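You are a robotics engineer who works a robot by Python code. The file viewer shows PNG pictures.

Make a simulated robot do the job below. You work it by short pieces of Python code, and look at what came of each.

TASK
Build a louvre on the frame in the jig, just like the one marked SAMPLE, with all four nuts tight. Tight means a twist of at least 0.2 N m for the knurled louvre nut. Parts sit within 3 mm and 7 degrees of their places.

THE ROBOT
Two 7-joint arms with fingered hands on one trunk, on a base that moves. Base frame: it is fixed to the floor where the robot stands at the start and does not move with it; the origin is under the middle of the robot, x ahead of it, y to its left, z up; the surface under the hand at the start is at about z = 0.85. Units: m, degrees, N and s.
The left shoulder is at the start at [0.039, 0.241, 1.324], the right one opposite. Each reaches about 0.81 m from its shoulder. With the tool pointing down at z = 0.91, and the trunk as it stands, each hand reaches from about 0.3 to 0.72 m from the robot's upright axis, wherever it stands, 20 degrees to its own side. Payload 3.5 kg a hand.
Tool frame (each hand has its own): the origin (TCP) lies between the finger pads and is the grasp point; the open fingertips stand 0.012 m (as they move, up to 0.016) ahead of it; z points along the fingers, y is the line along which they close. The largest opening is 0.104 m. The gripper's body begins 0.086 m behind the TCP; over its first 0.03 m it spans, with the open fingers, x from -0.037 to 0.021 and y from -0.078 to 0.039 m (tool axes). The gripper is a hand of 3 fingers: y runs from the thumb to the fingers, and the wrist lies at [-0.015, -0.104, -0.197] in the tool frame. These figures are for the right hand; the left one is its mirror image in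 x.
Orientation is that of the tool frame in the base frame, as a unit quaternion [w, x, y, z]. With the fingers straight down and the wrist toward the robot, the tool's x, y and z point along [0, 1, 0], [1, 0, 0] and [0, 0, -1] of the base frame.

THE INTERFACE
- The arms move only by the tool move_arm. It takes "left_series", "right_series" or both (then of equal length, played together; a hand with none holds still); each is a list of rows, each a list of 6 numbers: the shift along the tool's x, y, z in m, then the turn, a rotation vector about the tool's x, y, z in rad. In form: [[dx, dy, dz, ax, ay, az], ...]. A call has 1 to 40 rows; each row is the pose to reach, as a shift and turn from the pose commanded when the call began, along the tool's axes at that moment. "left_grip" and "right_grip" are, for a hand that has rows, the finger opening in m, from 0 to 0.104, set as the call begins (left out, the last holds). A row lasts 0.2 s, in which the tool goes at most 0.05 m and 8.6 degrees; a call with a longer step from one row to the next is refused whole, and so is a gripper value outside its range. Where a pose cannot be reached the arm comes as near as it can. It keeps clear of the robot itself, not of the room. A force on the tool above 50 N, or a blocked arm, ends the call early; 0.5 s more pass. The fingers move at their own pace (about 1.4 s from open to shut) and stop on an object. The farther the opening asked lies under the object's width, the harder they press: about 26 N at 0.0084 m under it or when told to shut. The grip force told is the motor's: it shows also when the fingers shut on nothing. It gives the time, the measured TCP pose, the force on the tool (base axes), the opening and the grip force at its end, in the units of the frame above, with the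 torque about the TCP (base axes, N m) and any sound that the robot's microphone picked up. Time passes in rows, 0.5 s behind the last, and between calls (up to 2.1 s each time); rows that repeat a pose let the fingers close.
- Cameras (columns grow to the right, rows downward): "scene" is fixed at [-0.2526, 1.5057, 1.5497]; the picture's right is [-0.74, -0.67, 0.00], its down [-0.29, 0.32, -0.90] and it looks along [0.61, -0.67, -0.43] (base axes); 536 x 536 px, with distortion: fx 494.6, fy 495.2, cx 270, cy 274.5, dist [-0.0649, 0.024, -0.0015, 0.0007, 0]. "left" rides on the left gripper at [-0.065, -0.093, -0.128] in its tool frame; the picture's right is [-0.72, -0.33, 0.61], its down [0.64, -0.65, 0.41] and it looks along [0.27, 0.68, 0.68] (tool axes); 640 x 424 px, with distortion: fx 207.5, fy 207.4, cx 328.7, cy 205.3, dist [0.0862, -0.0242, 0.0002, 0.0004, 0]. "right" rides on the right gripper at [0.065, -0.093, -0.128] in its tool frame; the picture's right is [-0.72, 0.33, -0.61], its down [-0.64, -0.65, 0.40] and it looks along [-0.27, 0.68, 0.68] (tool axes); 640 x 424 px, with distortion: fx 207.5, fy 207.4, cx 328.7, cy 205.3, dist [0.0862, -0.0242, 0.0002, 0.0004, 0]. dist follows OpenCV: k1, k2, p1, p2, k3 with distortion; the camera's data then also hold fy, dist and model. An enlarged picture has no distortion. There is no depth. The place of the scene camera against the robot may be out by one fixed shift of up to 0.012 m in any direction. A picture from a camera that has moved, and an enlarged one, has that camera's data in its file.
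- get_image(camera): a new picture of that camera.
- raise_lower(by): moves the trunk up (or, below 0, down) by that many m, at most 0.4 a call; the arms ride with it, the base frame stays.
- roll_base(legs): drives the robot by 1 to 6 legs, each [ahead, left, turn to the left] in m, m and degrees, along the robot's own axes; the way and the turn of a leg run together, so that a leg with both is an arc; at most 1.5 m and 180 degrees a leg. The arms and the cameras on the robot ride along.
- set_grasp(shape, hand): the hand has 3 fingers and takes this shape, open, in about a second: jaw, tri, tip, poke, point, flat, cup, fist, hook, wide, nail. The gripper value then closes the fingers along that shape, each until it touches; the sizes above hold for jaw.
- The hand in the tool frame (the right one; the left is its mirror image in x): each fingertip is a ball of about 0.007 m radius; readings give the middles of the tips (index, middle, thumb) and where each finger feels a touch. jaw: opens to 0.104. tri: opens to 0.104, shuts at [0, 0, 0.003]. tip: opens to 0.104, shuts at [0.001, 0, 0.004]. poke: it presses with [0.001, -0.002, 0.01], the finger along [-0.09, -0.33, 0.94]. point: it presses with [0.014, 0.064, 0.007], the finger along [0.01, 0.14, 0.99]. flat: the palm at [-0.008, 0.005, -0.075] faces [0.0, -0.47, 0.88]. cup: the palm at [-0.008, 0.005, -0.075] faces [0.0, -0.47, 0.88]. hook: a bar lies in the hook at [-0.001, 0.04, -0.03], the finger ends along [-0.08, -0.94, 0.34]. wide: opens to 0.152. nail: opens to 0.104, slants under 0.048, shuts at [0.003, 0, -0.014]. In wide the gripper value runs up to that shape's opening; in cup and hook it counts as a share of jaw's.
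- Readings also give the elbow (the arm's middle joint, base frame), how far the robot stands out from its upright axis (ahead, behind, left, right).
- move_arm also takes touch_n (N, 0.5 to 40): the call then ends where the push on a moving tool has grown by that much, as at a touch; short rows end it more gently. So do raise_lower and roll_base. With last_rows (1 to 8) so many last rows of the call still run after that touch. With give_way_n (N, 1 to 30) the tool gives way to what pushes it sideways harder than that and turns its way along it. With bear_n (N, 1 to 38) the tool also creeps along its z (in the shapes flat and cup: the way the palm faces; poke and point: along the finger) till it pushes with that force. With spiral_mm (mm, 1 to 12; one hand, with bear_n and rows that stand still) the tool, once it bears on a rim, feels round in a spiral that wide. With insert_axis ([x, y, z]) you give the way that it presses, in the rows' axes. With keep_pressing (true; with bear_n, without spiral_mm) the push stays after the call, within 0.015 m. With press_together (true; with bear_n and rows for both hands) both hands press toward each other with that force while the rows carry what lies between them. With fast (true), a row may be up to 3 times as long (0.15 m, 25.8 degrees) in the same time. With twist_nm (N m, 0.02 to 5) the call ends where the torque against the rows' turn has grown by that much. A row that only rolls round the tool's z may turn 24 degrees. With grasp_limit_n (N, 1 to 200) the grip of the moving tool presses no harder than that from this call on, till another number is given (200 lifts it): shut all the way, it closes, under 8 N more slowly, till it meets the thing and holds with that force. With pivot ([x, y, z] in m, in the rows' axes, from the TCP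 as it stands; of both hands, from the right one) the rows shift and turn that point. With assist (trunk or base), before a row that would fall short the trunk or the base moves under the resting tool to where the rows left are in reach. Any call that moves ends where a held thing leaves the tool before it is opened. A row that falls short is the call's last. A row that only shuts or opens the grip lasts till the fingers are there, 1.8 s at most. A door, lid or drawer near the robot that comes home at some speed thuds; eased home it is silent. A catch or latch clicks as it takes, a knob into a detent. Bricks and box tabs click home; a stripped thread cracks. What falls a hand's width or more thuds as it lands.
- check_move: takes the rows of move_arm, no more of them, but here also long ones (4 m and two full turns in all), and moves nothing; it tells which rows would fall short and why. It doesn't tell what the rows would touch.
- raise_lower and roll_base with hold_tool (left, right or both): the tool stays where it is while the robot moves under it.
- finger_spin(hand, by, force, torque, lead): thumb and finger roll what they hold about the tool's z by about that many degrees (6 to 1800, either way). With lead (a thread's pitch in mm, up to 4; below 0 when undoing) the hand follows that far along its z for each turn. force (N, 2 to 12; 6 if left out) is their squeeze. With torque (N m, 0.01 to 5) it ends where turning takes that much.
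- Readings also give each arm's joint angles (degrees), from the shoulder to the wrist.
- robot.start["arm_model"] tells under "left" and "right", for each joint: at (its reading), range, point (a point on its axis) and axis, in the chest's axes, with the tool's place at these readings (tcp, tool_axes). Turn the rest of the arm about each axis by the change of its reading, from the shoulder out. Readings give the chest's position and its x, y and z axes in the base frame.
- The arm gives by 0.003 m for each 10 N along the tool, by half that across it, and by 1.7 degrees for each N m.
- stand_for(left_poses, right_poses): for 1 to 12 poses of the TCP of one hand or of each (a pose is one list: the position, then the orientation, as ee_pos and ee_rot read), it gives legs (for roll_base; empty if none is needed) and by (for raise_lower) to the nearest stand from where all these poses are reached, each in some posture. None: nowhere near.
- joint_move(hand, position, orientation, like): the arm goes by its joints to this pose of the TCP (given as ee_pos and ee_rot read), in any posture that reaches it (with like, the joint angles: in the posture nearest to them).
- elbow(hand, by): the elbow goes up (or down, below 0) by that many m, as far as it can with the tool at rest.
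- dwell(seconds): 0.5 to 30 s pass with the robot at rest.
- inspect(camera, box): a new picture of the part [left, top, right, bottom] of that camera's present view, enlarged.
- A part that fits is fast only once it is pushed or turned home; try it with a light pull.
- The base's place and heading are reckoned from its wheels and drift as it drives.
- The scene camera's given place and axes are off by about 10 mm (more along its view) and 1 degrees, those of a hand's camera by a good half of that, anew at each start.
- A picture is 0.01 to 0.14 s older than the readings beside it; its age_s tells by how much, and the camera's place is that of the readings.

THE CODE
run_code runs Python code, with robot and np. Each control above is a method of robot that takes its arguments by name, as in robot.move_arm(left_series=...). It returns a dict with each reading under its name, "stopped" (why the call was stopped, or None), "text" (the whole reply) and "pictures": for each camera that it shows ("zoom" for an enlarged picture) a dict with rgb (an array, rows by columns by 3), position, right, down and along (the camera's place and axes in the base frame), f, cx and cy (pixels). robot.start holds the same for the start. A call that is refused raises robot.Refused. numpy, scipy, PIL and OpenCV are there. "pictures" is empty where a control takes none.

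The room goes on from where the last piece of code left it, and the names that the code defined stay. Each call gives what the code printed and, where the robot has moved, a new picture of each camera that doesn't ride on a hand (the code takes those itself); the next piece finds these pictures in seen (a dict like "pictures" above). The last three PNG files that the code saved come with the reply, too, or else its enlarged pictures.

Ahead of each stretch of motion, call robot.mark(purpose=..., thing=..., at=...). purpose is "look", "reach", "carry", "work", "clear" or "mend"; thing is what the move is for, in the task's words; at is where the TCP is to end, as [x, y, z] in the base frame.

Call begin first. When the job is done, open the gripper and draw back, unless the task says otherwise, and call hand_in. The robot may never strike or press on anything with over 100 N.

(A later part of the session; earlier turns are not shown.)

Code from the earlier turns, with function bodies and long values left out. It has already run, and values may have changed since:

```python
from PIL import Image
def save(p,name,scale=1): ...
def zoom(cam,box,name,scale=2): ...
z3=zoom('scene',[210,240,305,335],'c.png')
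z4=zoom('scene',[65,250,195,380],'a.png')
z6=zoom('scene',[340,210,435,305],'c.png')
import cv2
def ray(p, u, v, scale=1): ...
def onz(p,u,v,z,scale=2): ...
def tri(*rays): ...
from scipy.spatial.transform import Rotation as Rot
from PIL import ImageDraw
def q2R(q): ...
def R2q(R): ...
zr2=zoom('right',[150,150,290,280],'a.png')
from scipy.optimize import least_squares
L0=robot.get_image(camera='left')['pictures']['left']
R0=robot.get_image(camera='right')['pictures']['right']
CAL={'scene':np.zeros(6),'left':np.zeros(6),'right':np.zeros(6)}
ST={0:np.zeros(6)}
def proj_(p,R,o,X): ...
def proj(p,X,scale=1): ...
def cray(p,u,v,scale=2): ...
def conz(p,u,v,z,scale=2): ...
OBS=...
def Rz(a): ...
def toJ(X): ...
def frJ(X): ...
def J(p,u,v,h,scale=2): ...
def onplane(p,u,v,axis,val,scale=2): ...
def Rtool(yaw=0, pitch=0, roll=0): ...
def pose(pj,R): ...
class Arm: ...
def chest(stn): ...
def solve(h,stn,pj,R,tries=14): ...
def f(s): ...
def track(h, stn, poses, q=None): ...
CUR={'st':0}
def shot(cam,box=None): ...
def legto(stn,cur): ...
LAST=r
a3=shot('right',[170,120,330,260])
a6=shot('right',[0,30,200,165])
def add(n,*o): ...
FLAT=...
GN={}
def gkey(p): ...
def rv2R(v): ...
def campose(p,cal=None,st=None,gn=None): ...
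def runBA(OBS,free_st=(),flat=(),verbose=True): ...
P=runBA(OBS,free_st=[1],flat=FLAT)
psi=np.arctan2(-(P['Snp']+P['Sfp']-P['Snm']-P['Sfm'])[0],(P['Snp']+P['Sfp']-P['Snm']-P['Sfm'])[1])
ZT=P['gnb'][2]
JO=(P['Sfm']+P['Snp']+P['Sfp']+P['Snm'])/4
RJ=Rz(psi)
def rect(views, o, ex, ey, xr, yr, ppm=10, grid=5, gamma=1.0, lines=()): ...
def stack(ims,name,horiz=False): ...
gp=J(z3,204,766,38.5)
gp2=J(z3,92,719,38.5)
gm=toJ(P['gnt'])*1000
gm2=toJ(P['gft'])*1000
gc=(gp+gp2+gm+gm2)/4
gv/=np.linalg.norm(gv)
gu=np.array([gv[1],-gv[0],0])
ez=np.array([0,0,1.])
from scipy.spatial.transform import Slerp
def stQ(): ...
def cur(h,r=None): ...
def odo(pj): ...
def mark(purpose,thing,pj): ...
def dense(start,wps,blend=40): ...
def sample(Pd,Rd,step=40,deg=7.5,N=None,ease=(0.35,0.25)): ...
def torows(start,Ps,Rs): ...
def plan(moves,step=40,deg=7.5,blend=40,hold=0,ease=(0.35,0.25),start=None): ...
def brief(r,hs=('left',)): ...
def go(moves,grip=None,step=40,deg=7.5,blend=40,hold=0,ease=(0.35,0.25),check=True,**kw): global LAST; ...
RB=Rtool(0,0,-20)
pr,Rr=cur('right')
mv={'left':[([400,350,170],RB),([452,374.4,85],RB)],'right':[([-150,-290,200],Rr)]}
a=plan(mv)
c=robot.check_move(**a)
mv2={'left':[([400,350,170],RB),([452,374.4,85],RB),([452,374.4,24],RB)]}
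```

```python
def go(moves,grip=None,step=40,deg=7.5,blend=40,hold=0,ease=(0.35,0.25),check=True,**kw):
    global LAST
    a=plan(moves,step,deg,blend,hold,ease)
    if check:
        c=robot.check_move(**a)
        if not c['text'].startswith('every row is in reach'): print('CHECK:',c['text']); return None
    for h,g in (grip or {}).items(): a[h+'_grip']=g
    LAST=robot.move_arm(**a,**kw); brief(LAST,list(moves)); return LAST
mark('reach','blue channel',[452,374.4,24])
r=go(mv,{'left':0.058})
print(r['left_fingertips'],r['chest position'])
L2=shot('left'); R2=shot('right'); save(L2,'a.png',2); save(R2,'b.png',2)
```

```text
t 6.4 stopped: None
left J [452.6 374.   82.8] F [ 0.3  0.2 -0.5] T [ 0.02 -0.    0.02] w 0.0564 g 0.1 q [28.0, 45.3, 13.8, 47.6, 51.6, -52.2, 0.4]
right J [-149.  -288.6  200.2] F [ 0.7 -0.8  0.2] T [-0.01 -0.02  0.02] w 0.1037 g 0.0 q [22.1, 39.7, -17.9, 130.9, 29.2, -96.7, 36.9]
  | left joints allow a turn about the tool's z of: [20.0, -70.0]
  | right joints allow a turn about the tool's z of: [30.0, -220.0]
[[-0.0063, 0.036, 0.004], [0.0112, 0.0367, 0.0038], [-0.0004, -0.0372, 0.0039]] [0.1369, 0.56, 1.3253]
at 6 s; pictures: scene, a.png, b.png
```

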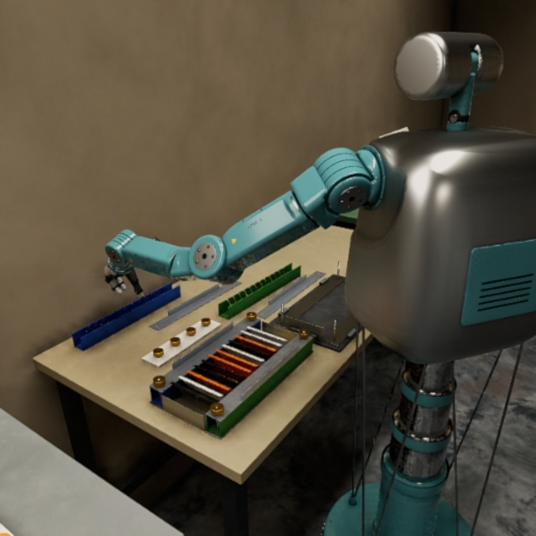

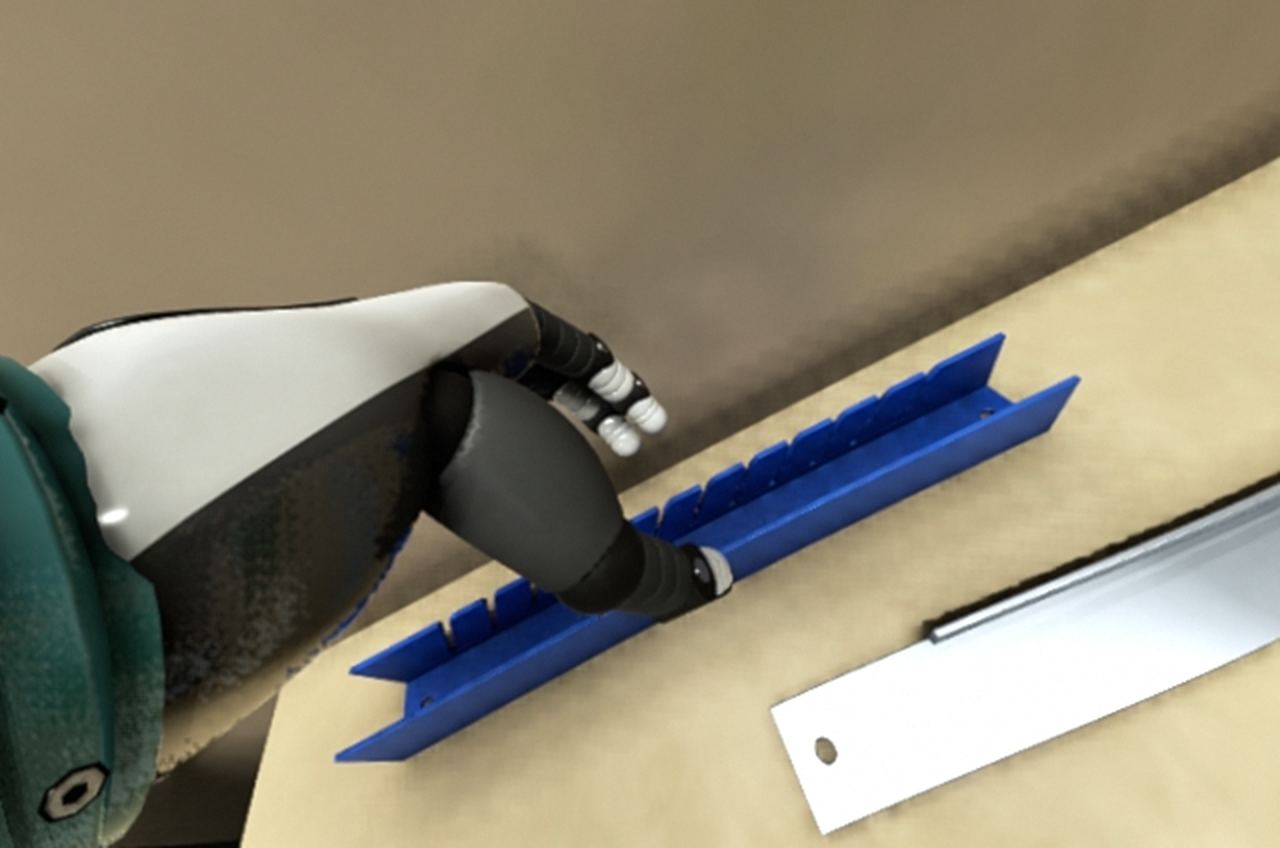

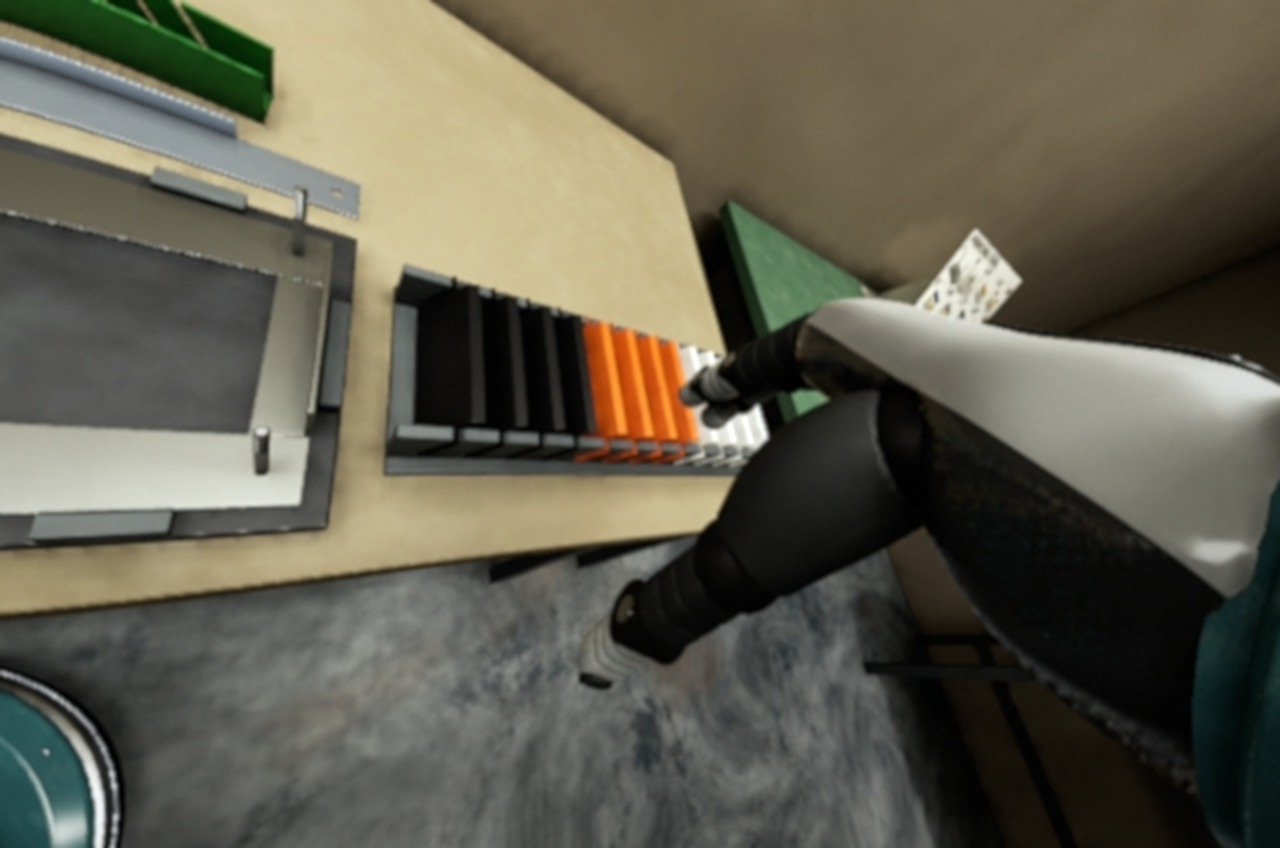

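```python
def look(cam,pj,w=None):
    base=shot(cam); u,v=proj(base,frJ(np.array(pj,float)/1000))[0]; H_,W_=base['rgb'].shape[:2]
    w=w or (90 if cam=='scene' else 108); h=w*H_/W_
    x=float(np.clip(u-w/2,0,W_-w)); y=float(np.clip(v-h/2,0,H_-h)); return shot(cam,[x,y,x+w,y+h])
def marks(p,pts,name=None,scale=2,r=9,gamma=1.0):
    im=Image.fromarray((255*(np.asarray(p['rgb'])/255.)**gamma).astype(np.uint8)); im=im.resize((im.width*scale,im.height*scale),Image.LANCZOS); d=ImageDraw.Draw(im)
    for x,y in (proj(p,frJ(np.array(pts,float)/1000),scale) if len(pts) else []):
        for a,b in ((1,0),(-1,0),(0,1),(0,-1)): d.line([(x+a*4,y+b*4),(x+a*r,y+b*r)],fill=(255,0,255))
    if name: im.save(name)
    return im
b1=look('left',[445,540,25]); b2=look('left',[445,205,20]); b3=look('scene',[452,374,110])
pts=[[434,555.4,0],[434,555.4,38.5],[470.5,555.6,38.5],[434,193.4,0],[434,193.4,38.5],[470.5,193.4,38.5]]
marks(b1,pts,'a.png',gamma=0.7); marks(b2,pts,'b.png',gamma=0.7)
p,R=cur('left'); tips=[p+(R@np.array(t))@RJ*1000 for t in LAST['left_fingertips']]
marks(b3,tips,'c.png',gamma=0.7)
```

```text
at 6 s; pictures: a.png, b.png, c.png
```

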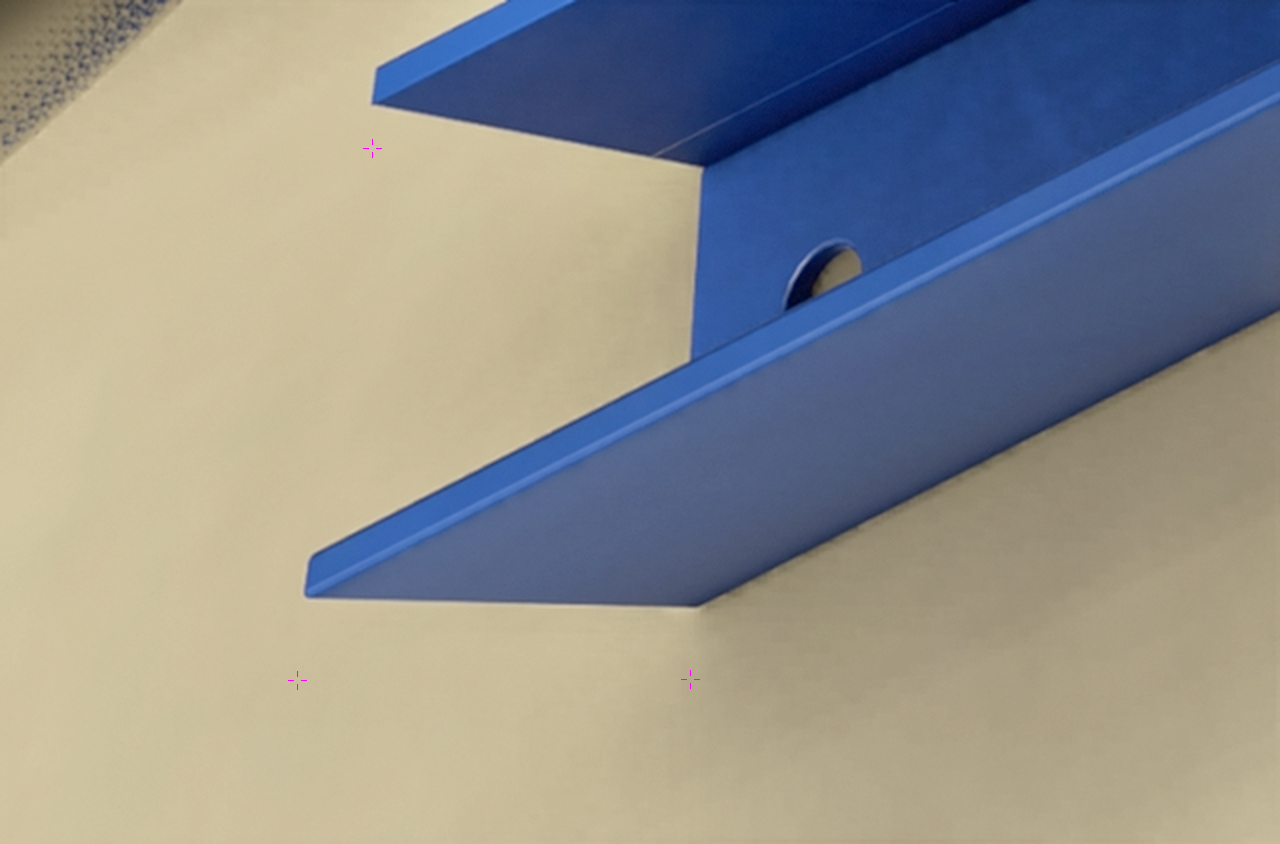

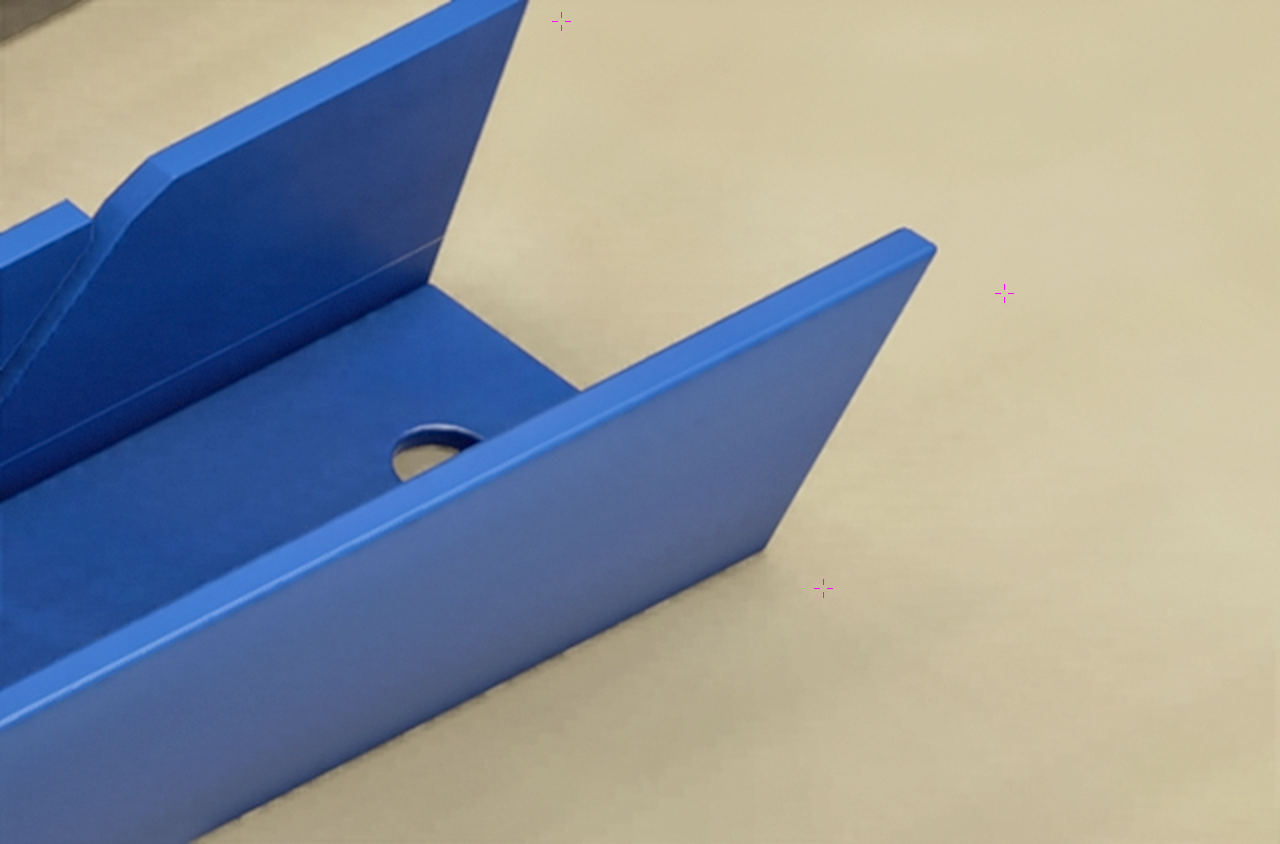

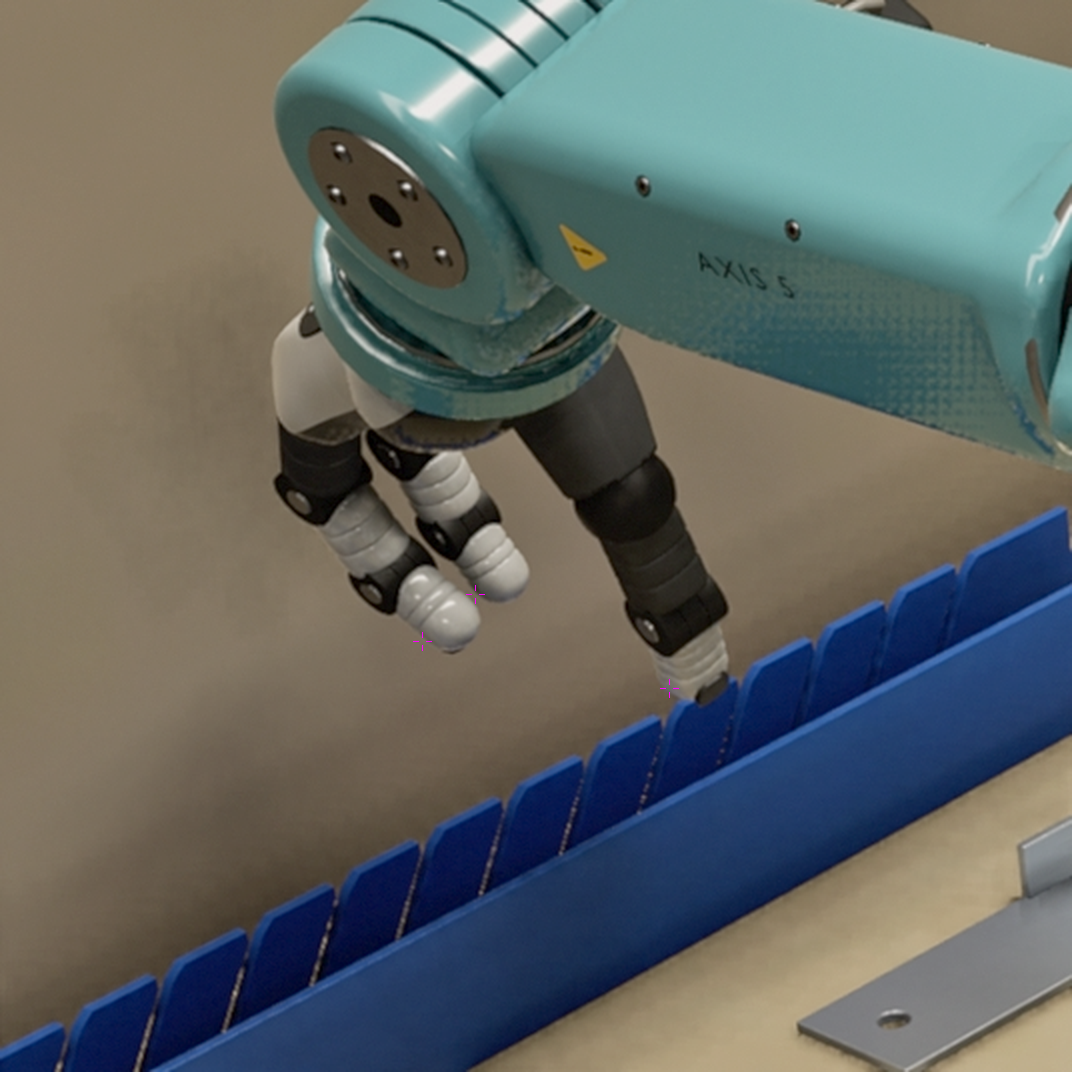

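```python
def tipsJ(h,r=None):
    r=r or LAST; p,R=cur(h,r); return np.array([p+(R@np.array(t))@RJ*1000 for t in r[h+'_fingertips']])
def balls(p,pts,name=None,scale=2,gamma=0.7,rad=7):
    im=marks(p,pts,None,scale,gamma=gamma); d=ImageDraw.Draw(im); R,o=campose(p)
    for X in frJ(np.array(pts)/1000):
        n=X-o; n/=np.linalg.norm(n); a=np.cross(n,[0.3,0.2,1]); a/=np.linalg.norm(a); b=np.cross(n,a); t=np.linspace(0,2*np.pi,40)[:,None]
        for x,y in proj(p,X+rad/1000*(a*np.cos(t)+b*np.sin(t)),scale): d.ellipse([x-1,y-1,x+1,y+1],fill=(0,255,255))
    if name: im.save(name)
    return im
tl=tipsJ('left'); tr=tipsJ('right'); RD2=LAST
b4=shot('left',[240,150,480,310]); balls(b4,tl,'a.png')
b5=shot('right',[200,170,470,350]); balls(b5,tr,'b.png')
b6=shot('right',[100,70,280,290]); marks(b6,[toJ(P[n])*1000 for n in ('Snm','Sfm','c1h','Fnm','O1n','O1f')],'c.png')
print(proj(b4,frJ(tl/1000),2),proj(b5,frJ(tr/1000),2),proj(b3,frJ(tl/1000),2))
```

```text
[[462.6679 344.3125]
 [390.2586 402.8765]
 [604.8489 758.6492]] [[675.6706 129.1605]
 [727.0495 182.7227]
 [463.1306 727.6518]] [[475.7555 594.6969]
 [422.4627 641.8872]
 [669.7709 688.7278]]
at 6 s; pictures: a.png, b.png, c.png
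```

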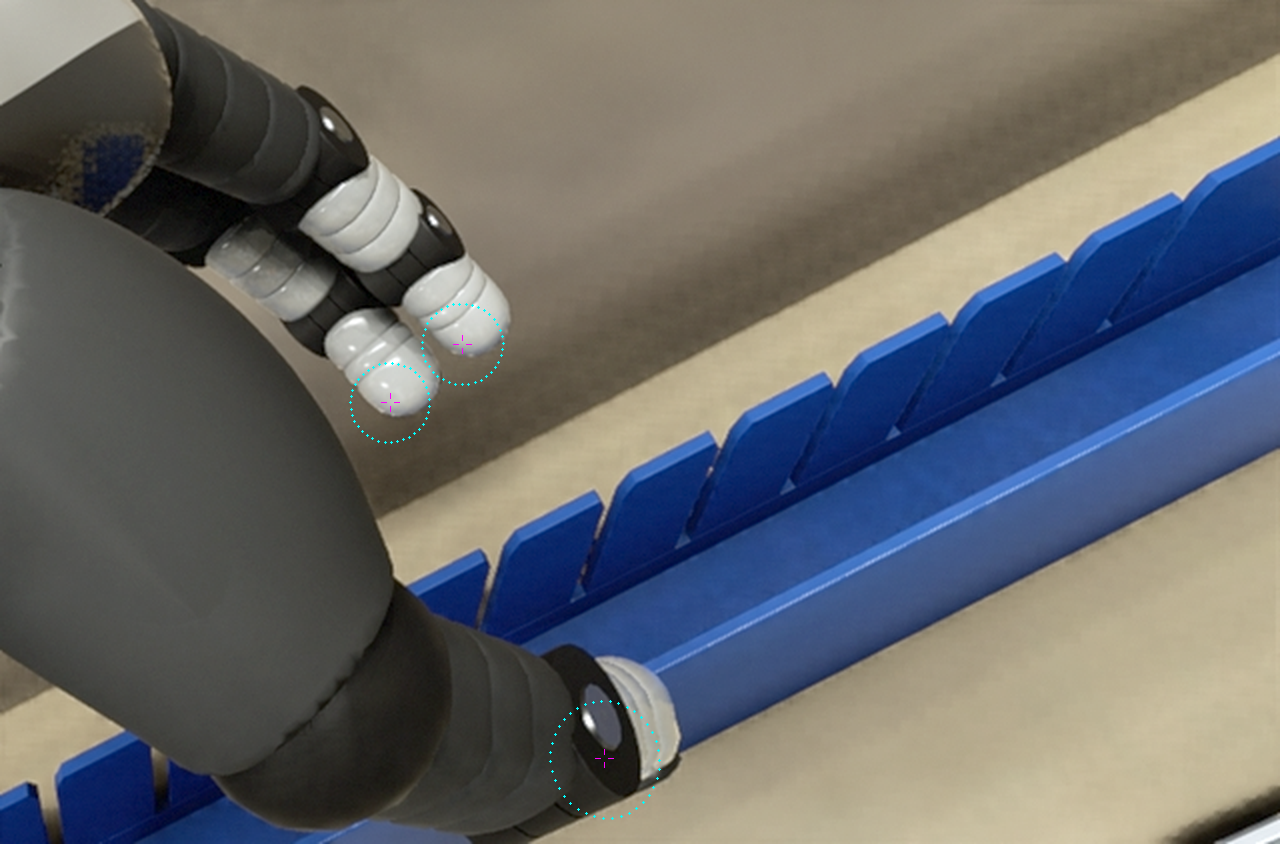

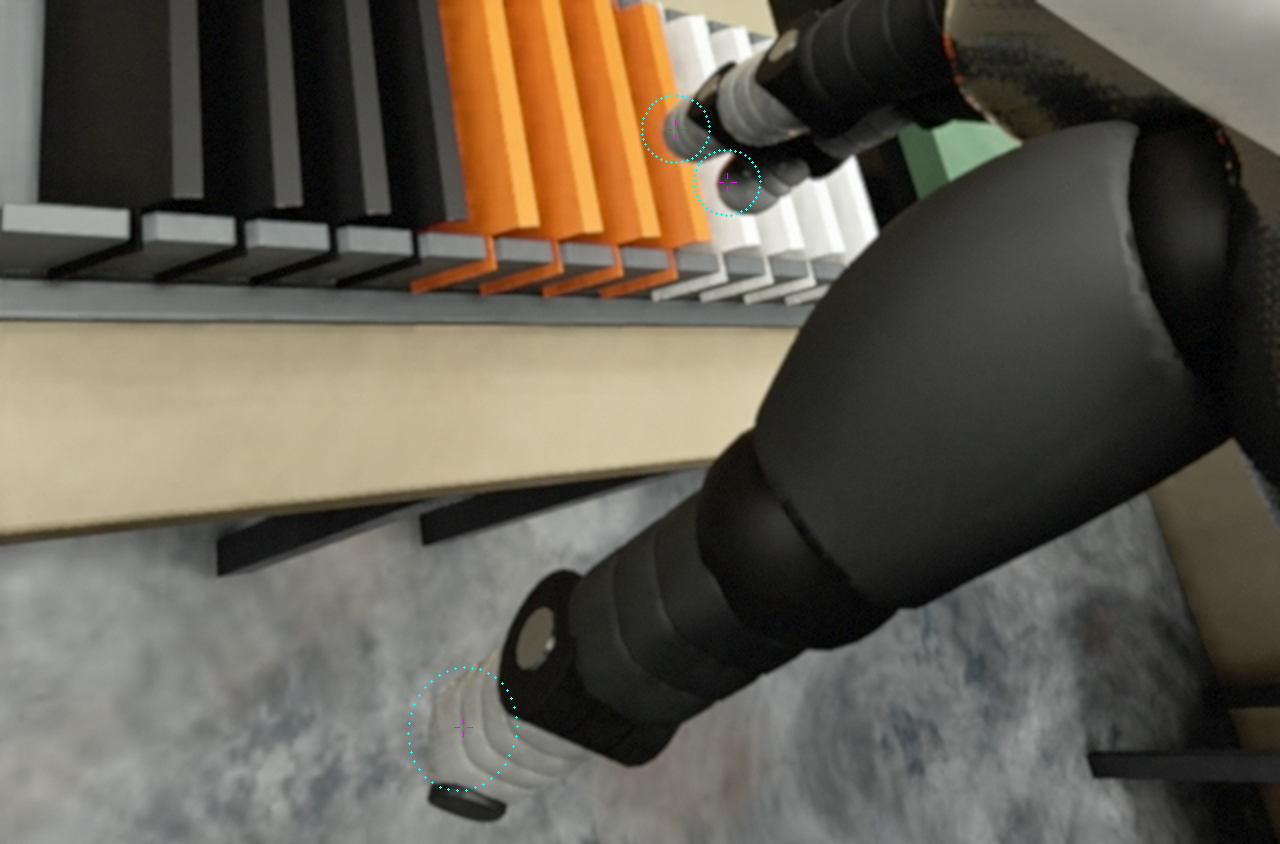

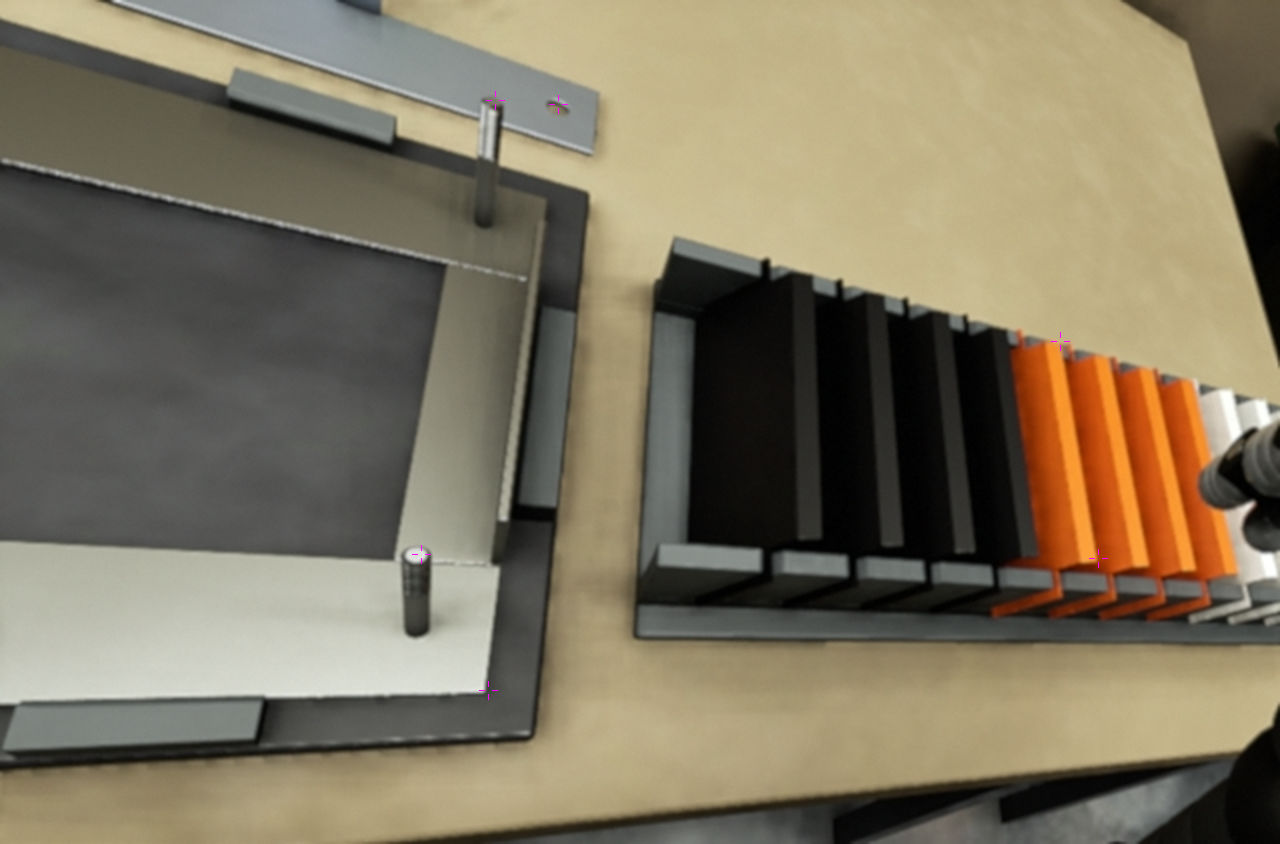

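```python
add('bnpb',(b1,700,606)); add('bnpt',(b1,304,598)); add('bfpt',(b1,376,68))
add('bnmb',(b2,765,548),(z4,957,381)); add('bnmt',(b2,938,247),(z4,950,290))
add('c2hp',(L2,825,749),(b3,893,1019)); add('c2fp',(L2,771,708),(b3,798,1025)); add('c2np',(L2,824,833))
add('Snm',(b6,416,554)); add('Sfm',(b6,492,102)); add('c1h',(b6,557,105)); add('Fnm',(b6,486,693)); add('c1nm',(b6,592,152)); add('c1fm',(b6,599,92)); add('O1n',(b6,1098,567),(b5,539,227)); add('O2n',(b5,601,233)); add('O3n',(b5,660,238)); add('Tfm',(b6,1188,42))
FLAT[6]=('gnb','Tfm','bnpb','bnmb'); FLAT[7]=('gnt','gft','bnpt','bfpt','bnmt')
def tipc(h,r,pcam,i):
    campose(pcam); q=np.array(r[h+'_ee_rot'],float); X=np.array(r[h+'_ee_pos'])+q2R(q/np.linalg.norm(q))@np.array(r[h+'_fingertips'][i])
    return (X-pcam['position'])@pcam['_R']
TIPS=[]  # (hand view of that rest, point in nominal camera axes, view, u, v, sigma px)
for i,(u,v) in ((0,(470,314)),(1,(399,376))): TIPS.append((b4,tipc('left',RD2,b4,i),b4,u,v,4))
for i,(u,v) in ((0,(696,130)),(1,(750,181))): TIPS.append((b5,tipc('right',RD2,b5,i),b5,u,v,4))
TIPS.append((b5,tipc('right',RD2,b5,2),b5,488,738,10)); TIPS.append((b4,tipc('left',RD2,b4,2),b4,622,716,10))
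for i,(u,v) in ((0,(499,572)),(1,(450,620))): TIPS.append((b4,tipc('left',RD2,b4,i),b3,u,v,3))
TIPS.append((R0,tipc('right',robot.start,R0,0),z6,508,38,4)); TIPS.append((R0,tipc('right',robot.start,R0,2),z6,975,122,6))
def runBA(OBS,free_st=(),flat=(),sg=(0.15,0.0008)):
    names=list(OBS); X0=np.array([tri(*[cray(*o) for o in OBS[n]])[0] for n in names])
    cams=['scene','left','right']; gs=sorted({gkey(o[0]) for n in names for o in OBS[n]}-{None})
    x0=np.concatenate([CAL[c] for c in cams]+[ST[s][[2,3,4]] for s in free_st]+[GN.get(g,np.zeros(6)) for g in gs]+[X0.ravel()])
    k0=18+3*len(free_st); k=k0+6*len(gs)
    def unpack(x):
        cal={c:x[6*i:6*i+6] for i,c in enumerate(cams)}; st=dict(ST)
        for i,s in enumerate(free_st): st[s]=np.array([0,0,x[18+3*i],x[19+3*i],x[20+3*i],0])
        return cal,st,{g:x[k0+6*i:k0+6*i+6] for i,g in enumerate(gs)},x[k:].reshape(-1,3)
    byv={}; cnt=0; Z={c:np.zeros(6) for c in cams}
    for i,n in enumerate(names):
        for p,u,v in OBS[n]:
            e=byv.setdefault(id(p),(p,[],[],[])); e[1].append(i); e[2].append([u,v]); e[3].append(cnt); cnt+=1
    def res(x):
        cal,st,gn,X=unpack(x); E=np.zeros((cnt,2))
        for p,ii,uv,cc in byv.values(): E[cc]=((proj_(p,*campose(p,cal,st,gn),X[ii])+0.5)*2-0.5-uv)/(1.0+1.5*(p['cam']!='scene' and p['f']>900))
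        out=[E.ravel()]
        for ph,xc,p,u,v,s in TIPS:
            R,o=campose(ph,Z,st,gn); out.append(((proj_(p,*campose(p,cal,st,gn),R@xc+o)[0]+0.5)*2-0.5-[u,v])/s)
        for c in cams:
            s=1 if c=='scene' else 0.55
            out+=[cal[c][:3]/(np.radians(0.7)*s),cal[c][3:]/(0.008*s)]
        for g in gs: out+=[gn[g][:3]/np.radians(sg[0]),gn[g][3:]/sg[1]]
        for g in flat:
            zz=np.array([X[names.index(n)][2] for n in g]); out.append((zz-zz.mean())/0.0003)
        return np.concatenate(out)
    r=least_squares(res,x0,loss='soft_l1',f_scale=1.5,x_scale=0.001,max_nfev=40)
    cal,st,gn,X=unpack(r.x); CAL.update(cal); ST.update(st); GN.update(gn)
    e=r.fun[:2*cnt]; print('rms',e.std(),'max',np.abs(e).max(),'tips',np.round(r.fun[2*cnt:2*cnt+2*len(TIPS)],1))
    i=0
    for n,Xn in zip(names,X):
        m=len(OBS[n])
        if np.abs(e[i:i+2*m]).max()>2.5: print(n,np.round(e[i:i+2*m],1))
        i+=2*m
    for c in cams: print(c,np.degrees(cal[c][:3]),cal[c][3:]*1000)
    for g in gs: print(g[0],np.round(np.degrees(gn[g][:3]),2),np.round(gn[g][3:]*1000,1))
    return dict(zip(names,X))
def reJ():
    global psi,ZT,JO,RJ
    d=P['Snp']+P['Sfp']-P['Snm']-P['Sfm']; psi=np.arctan2(-d[0],d[1]); JO=(P['Sfm']+P['Snp']+P['Sfp']+P['Snm'])/4; ZT=np.mean([P[n][2] for n in FLAT[6]]); JO[2]=ZT; RJ=Rz(psi); print(JO,np.degrees(psi))
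P=runBA(OBS,free_st=[1],flat=FLAT); print(ST); reJ()
print('; '.join(n+str(np.round(toJ(P[n])*1000,1)) for n in P)); print(cur('left'))
```

```text
rms 0.7856987013434049 max 3.8874758842591746 tips [  0.7  -0.2   0.2  -0.7  -0.2  -0.5  -1.1   0.1   1.   -1.9  -0.    0.4   0.2   1.5  -1.1   1.2  67.  -26.   28.3 -19.8]
c1fm [-0.9  1.  -1.3 -0.1  1.4 -1.3  3.1 -0.2 -0.2  0.9  0.2 -0.2]
O1n [ 0.5 -0.2  0.1 -0.2 -0.1  0.3 -1.4 -3.9 -0.   0.1]
bnpb [-0.2  0.3  2.8  0.3 -0.9 -0.7]
scene [ 0.595  -0.7409  0.0311] [-8.3873 -4.0626 -9.1048]
left [ 0.115   0.0165 -0.0424] [-1.1873  5.7144  2.2369]
right [-0.2771  0.0804  0.2083] [-5.7718  0.5482 -2.0234]
left [ 0.12 -0.05 -0.14] [ 0.3 -0.5 -0.2]
left [-0.07  0.03  0.07] [-0.3  0.  -0.1]
left [ 0.08 -0.02  0.04] [-0.3 -0.3 -0.9]
right [ 0.07  0.04 -0.12] [-0.   0.2  0.3]
right [-0.04  0.03  0.02] [-0.6 -0.2 -0. ]
right [-0.07 -0.13  0.2 ] [-0.4  0.3  0.6]
{0: array([0., 0., 0., 0., 0., 0.]), 1: array([ 0.    ,  0.    , -0.0107, -0.0021,  0.0025,  0.    ])}
[0.4785 0.4561 0.8529] 8.962716294113179
Snm[ -79.6 -167.6   70.3]; Sfm[  79.6 -167.4   70.5]; Snp[-80.  167.2  70.6]; c1h[ 158.9 -184.9    2.2]; c1nm[ 140.  -198.7    1.2]; c1fm[ 176.8 -198.9    1.2]; gnt[ 203.1 -138.3   38.5]; gft[ 239.9 -140.6   38.9]; gnb[ 203.4 -138.5    0. ]; Fnm[ -99.5 -185.7    9.2]; Fnp[-99.5 184.2   9.3]; Jnm[-113.5 -198.3    6.3]; O1n[ -59.  -391.9   56.9]; O1f[  58.2 -391.3   56.9]; O2n[ -59.2 -421.3   57.1]; O2f[  58.4 -420.9   56.9]; O3n[ -58.9 -451.5   57. ]; O3f[  58.5 -451.    56.9]; O4n[ -59.2 -481.1   57. ]; O4f[  58.2 -480.9   57.2]; O1tt[ -72.  -378.7   44.7]; O1tb[ -71.8 -361.1   15.5]; O4tt[ -71.9 -468.1   44.5]; O4tb[ -71.7 -450.8   15. ]; O1k[ -58.8 -384.1   54.7]; O1ti[ -60.5 -377.    46.2]; O1tf[  70.7 -377.7   44.4]; SNn[-35.3 248.5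  60.8]; SNf[124.6 249.   60.9]; nut1[250.7 469.9  23. ]; nut2[250.5 410.3  23. ]; nut3[250.4 350.2  23.1]; Tfm[ 518.3 -646.2    0. ]; Sfp[ 80.  167.9  70.4]; c1hp[158.9 150.3   1.8]; c1np[139.2 164.    1.4]; Ffp[ 99.6 185.9   9. ]; Ffm[ 100.  -185.     9.2]; c2hp[366.  363.2   1.6]; c2np[346.8 377.1   1.3]; c2fp[384.2 376.3   0.8]; c2h[354.7  27.1   1.6]; c2nm[334.8  14.2   1.1]; c2fm[371.5  12.8   1.3]; bnpb[435.2 557.2  -0.2]; bnpt[435.  557.4  38.8]; bfpt[473.  558.2  38.9]; bnmb[434.9 194.6   0.1]; bnmt[435.  194.   38.8]
(array([450.2749, 370.8614,  86.1022]), array([[-0.1489,  0.9874,  0.0531],
       [ 0.9273,  0.1581, -0.3394],
       [-0.3436, -0.0013, -0.9391]]))
at 6 s; pictures: none, as the robot has not moved
```

```python
TIPS=TIPS[:-2]; TIPS.append((L0,tipc('left',robot.start,L0,1),z6,508,38,4)); TIPS.append((L0,tipc('left',robot.start,L0,2),z6,975,122,6))
OBS['O1n']=[o for o in OBS['O1n'] if o[0] is not b6]
P=runBA(OBS,free_st=[1],flat=FLAT); print(ST); reJ()
PJ=lambda n: toJ(P[n])*1000
print('; '.join(n+str(np.round(PJ(n),1)) for n in ['Snm','Sfm','Snp','Sfp','Fnm','bnpb','bnpt','bfpt','bnmb','bnmt','gnt','gft'])); print(cur('left')[0])
print(J(b1,704,167,2.5),J(b2,430,283,2.5),J(b1,312,557,38.8),J(b1,372,103,38.8),J(b2,905,228,38.8))
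stack([rect(b1,[453,557,2.5],[1,0,0],[0,1,0],(-22,22),(-30,5),14,gamma=.6),rect(b2,[453,194,2.5],[1,0,0],[0,1,0],(-22,22),(-5,30),14,gamma=.6)],'a.png',True)
```

```text
rms 0.7485964903006009 max 3.0483938841277904 tips [ 0.2  0.1 -0.5 -0.3  0.3 -0.2 -0.4  0.5  0.8 -0.3 -0.2  1.1  0.7  0.4 -0.6  0.   0.6  0.5 -1.   0. ]
c1fm [-0.9  0.9 -1.2 -0.1  1.3 -1.3  3.  -0.2 -0.1  0.9  0.1 -0.2]
bnpb [-0.2  0.3  3.   0.4 -1.  -0.7]
scene [ 0.613  -0.8149  0.0154] [-8.3139 -1.7566 -9.1315]
left [ 0.0712 -0.0089 -0.1041] [-0.7584  5.4253  4.2031]
right [-0.2436  0.0392  0.1574] [-5.8162  0.3609  1.2105]
left [ 0.12 -0.03 -0.13] [ 0.4 -0.6 -0.1]
left [-0.07  0.03  0.06] [-0.  -0.   0.2]
left [0.04 0.01 0.02] [-0.2 -0.  -0.3]
right [ 0.07  0.07 -0.12] [0.2 0.2 0.1]
right [-0.04  0.02 -0.02] [-0.2 -0.4 -0.6]
right [-0.05 -0.12  0.21] [-0.6  0.2  0.4]
{0: array([0., 0., 0., 0., 0., 0.]), 1: array([ 0.    ,  0.    , -0.0107, -0.002 ,  0.0042,  0.    ])}
[0.4802 0.4565 0.8505] 9.047403014371445
Snm[ -79.7 -167.9   70.2]; Sfm[  79.7 -167.8   70.6]; Snp[-80.1 167.6  70.6]; Sfp[ 80.1 168.1  70.4]; Fnm[ -99.6 -186.     9.1]; bnpb[435.7 557.8  -0.2]; bnpt[435.6 558.   38.9]; bfpt[473.6 558.8  39. ]; bnmb[435.5 194.8   0.1]; bnmt[435.7 194.2  38.8]; gnt[ 203.4 -138.6   38.5]; gft[ 240.2 -140.9   38.9]
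[449.4678 371.6939  88.4936]
[470.2 557.6   2.5] [469.9 194.7   2.5] [438.2 558.1  38.8] [470.9 558.8  38.8] [438.1 194.3  38.8]
at 6 s; pictures: a.png
```

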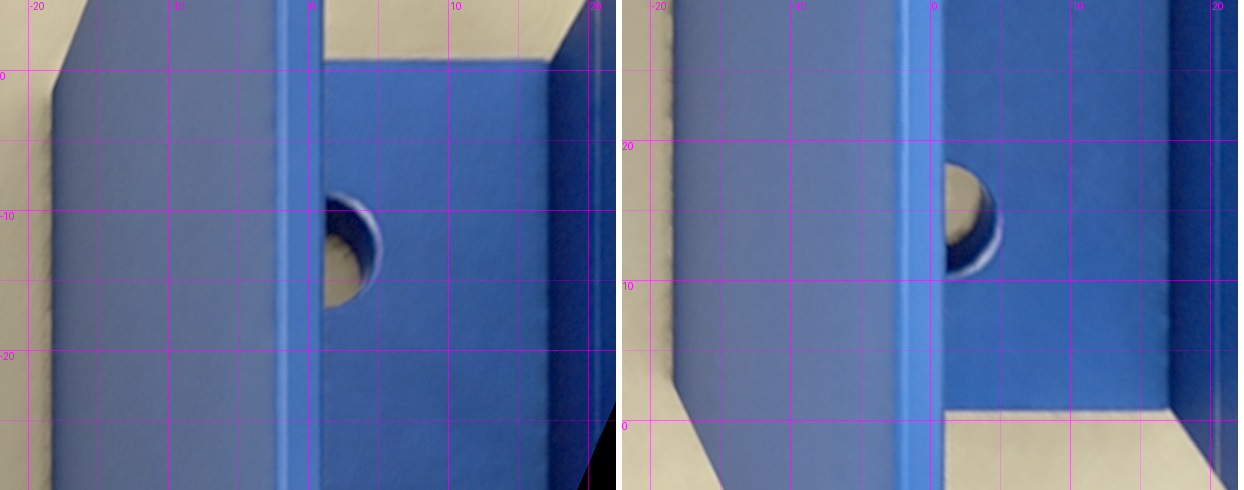

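```python
def gripto(h,g,n=1,**kw):
    global LAST
    LAST=robot.move_arm(**{h+'_series':[[0,0,0,0,0,0]]*n,h+'_grip':g},**kw); brief(LAST,[h]); return LAST
RB=Rtool(0,0,-20)
mark('reach','blue channel',[454.4,376.3,24])
r=go({'left':[([454.4,376.3,62],RB,15),([454.4,376.3,24],RB)]},step=25)
r=gripto('left',0.029)
print(r['left_fingertips'])
save(shot('left'),'a.png',2)
```

```text
CHECK: left hand would fall short: row 5 (row 5: the arm is stretched; short by 0.005 m and 0.0 degrees; the last pose is in reach with the trunk moved by -0.1 m; with assist the robot looks for a place from which the rows are in reach)
left fingertips at the last pose, as now bent (base frame): [[0.899, 0.905, 0.875], [0.896, 0.921, 0.869], [0.826, 0.899, 0.874]]
t 8.0 stopped: None
left J [449.5 371.6  88.8] F [0.  0.8 0. ] T [-0.01  0.01  0.  ] w 0.0253 g 0.1 q [27.8, 45.3, 13.8, 48.0, 51.4, -52.1, 0.6]
  | left_mean force: [0.07, -0.03, -0.02]
  | right_mean force: [-0.24, 0.03, 0.02]
  | left joints allow a turn about the tool's z of: [20.0, -70.0]
[[-0.0055, 0.0204, 0.0043], [0.0112, 0.0203, 0.0041], [-0.0001, -0.0199, 0.0028]]
at 8 s; pictures: scene, a.png
```

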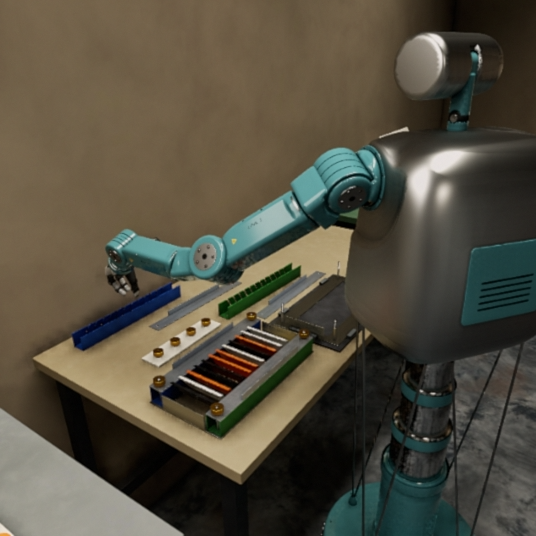

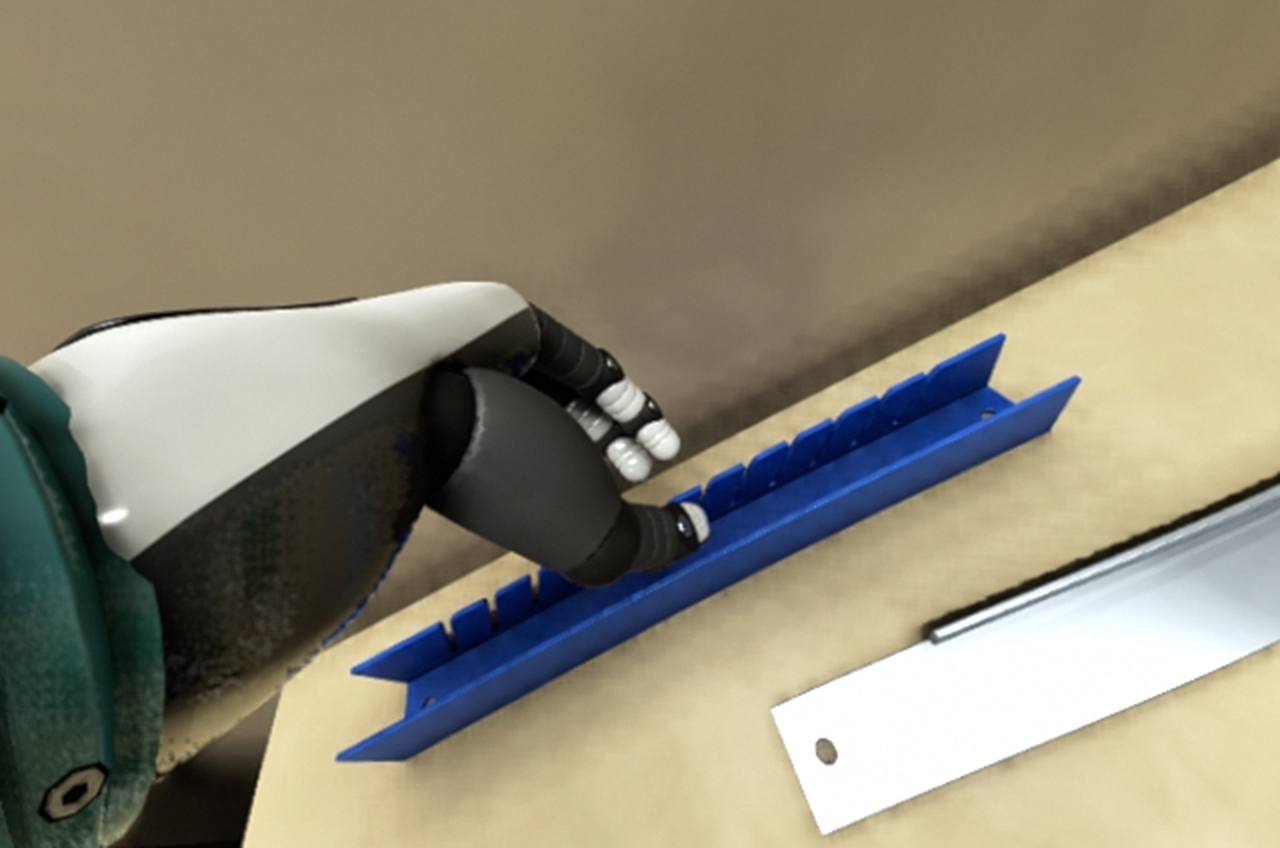

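```python
def go(moves,grip=None,step=40,deg=7.5,blend=40,hold=0,ease=(0.35,0.25),check=True,**kw):
    global LAST
    a=plan(moves,step,deg,blend,hold,ease)
    if check:
        c=robot.check_move(**a)
        if not c['text'].startswith('every row is in reach'): raise RuntimeError(c['text'])
    for h,g in (grip or {}).items(): a[h+'_grip']=g
    LAST=robot.move_arm(**a,**kw); brief(LAST,list(moves)); return LAST
f25=look('scene',[452,374,110],60); balls(f25,tipsJ('left'),'b.png')
RB=Rtool(0,4,-20)
mark('reach','blue channel',[454.4,376.3,24])
r=go({'left':[([454.4,376.3,66],RB,10),([454.4,376.3,24],RB)]},{'left':0.058},step=16,ease=(0.2,0.4))
r=gripto('left',0.029)
print(r['left_fingertips'])
save(shot('left'),'a.png',2)
```

```text
t 9.6 stopped: None
left J [453.8 378.1  24.8] F [-0.9 -0.  -0.1] T [ 0.02 -0.    0.01] w 0.0556 g 0.1 q [35.4, 41.4, 15.8, 25.6, 59.8, -38.3, -23.2]
  | left joints allow a turn about the tool's z of: [0.0, 0.0]
t 10.9 stopped: None
left J [454.  378.4  25. ] F [0.  0.2 0.1] T [-0.02 -0.01  0.  ] w 0.0327 g 18.8 q [35.2, 41.4, 15.7, 25.9, 59.7, -38.3, -22.9]
  | left_mean force: [-0.33, 0.04, 0.08]
  | left_touch: [[-0.0065, 0.0204, 0.0031], [0.011, 0.0197, 0.0032], [0.0001, -0.0181, 0.0027]]
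  | right_mean force: [0.29, -0.25, -0.38]
  | left joints allow a turn about the tool's z of: [0.0, 0.0]
[[-0.0061, 0.0242, 0.0041], [0.0107, 0.0236, 0.0026], [0.0001, -0.0229, 0.0018]]
at 11 s; pictures: scene, b.png, a.png
```

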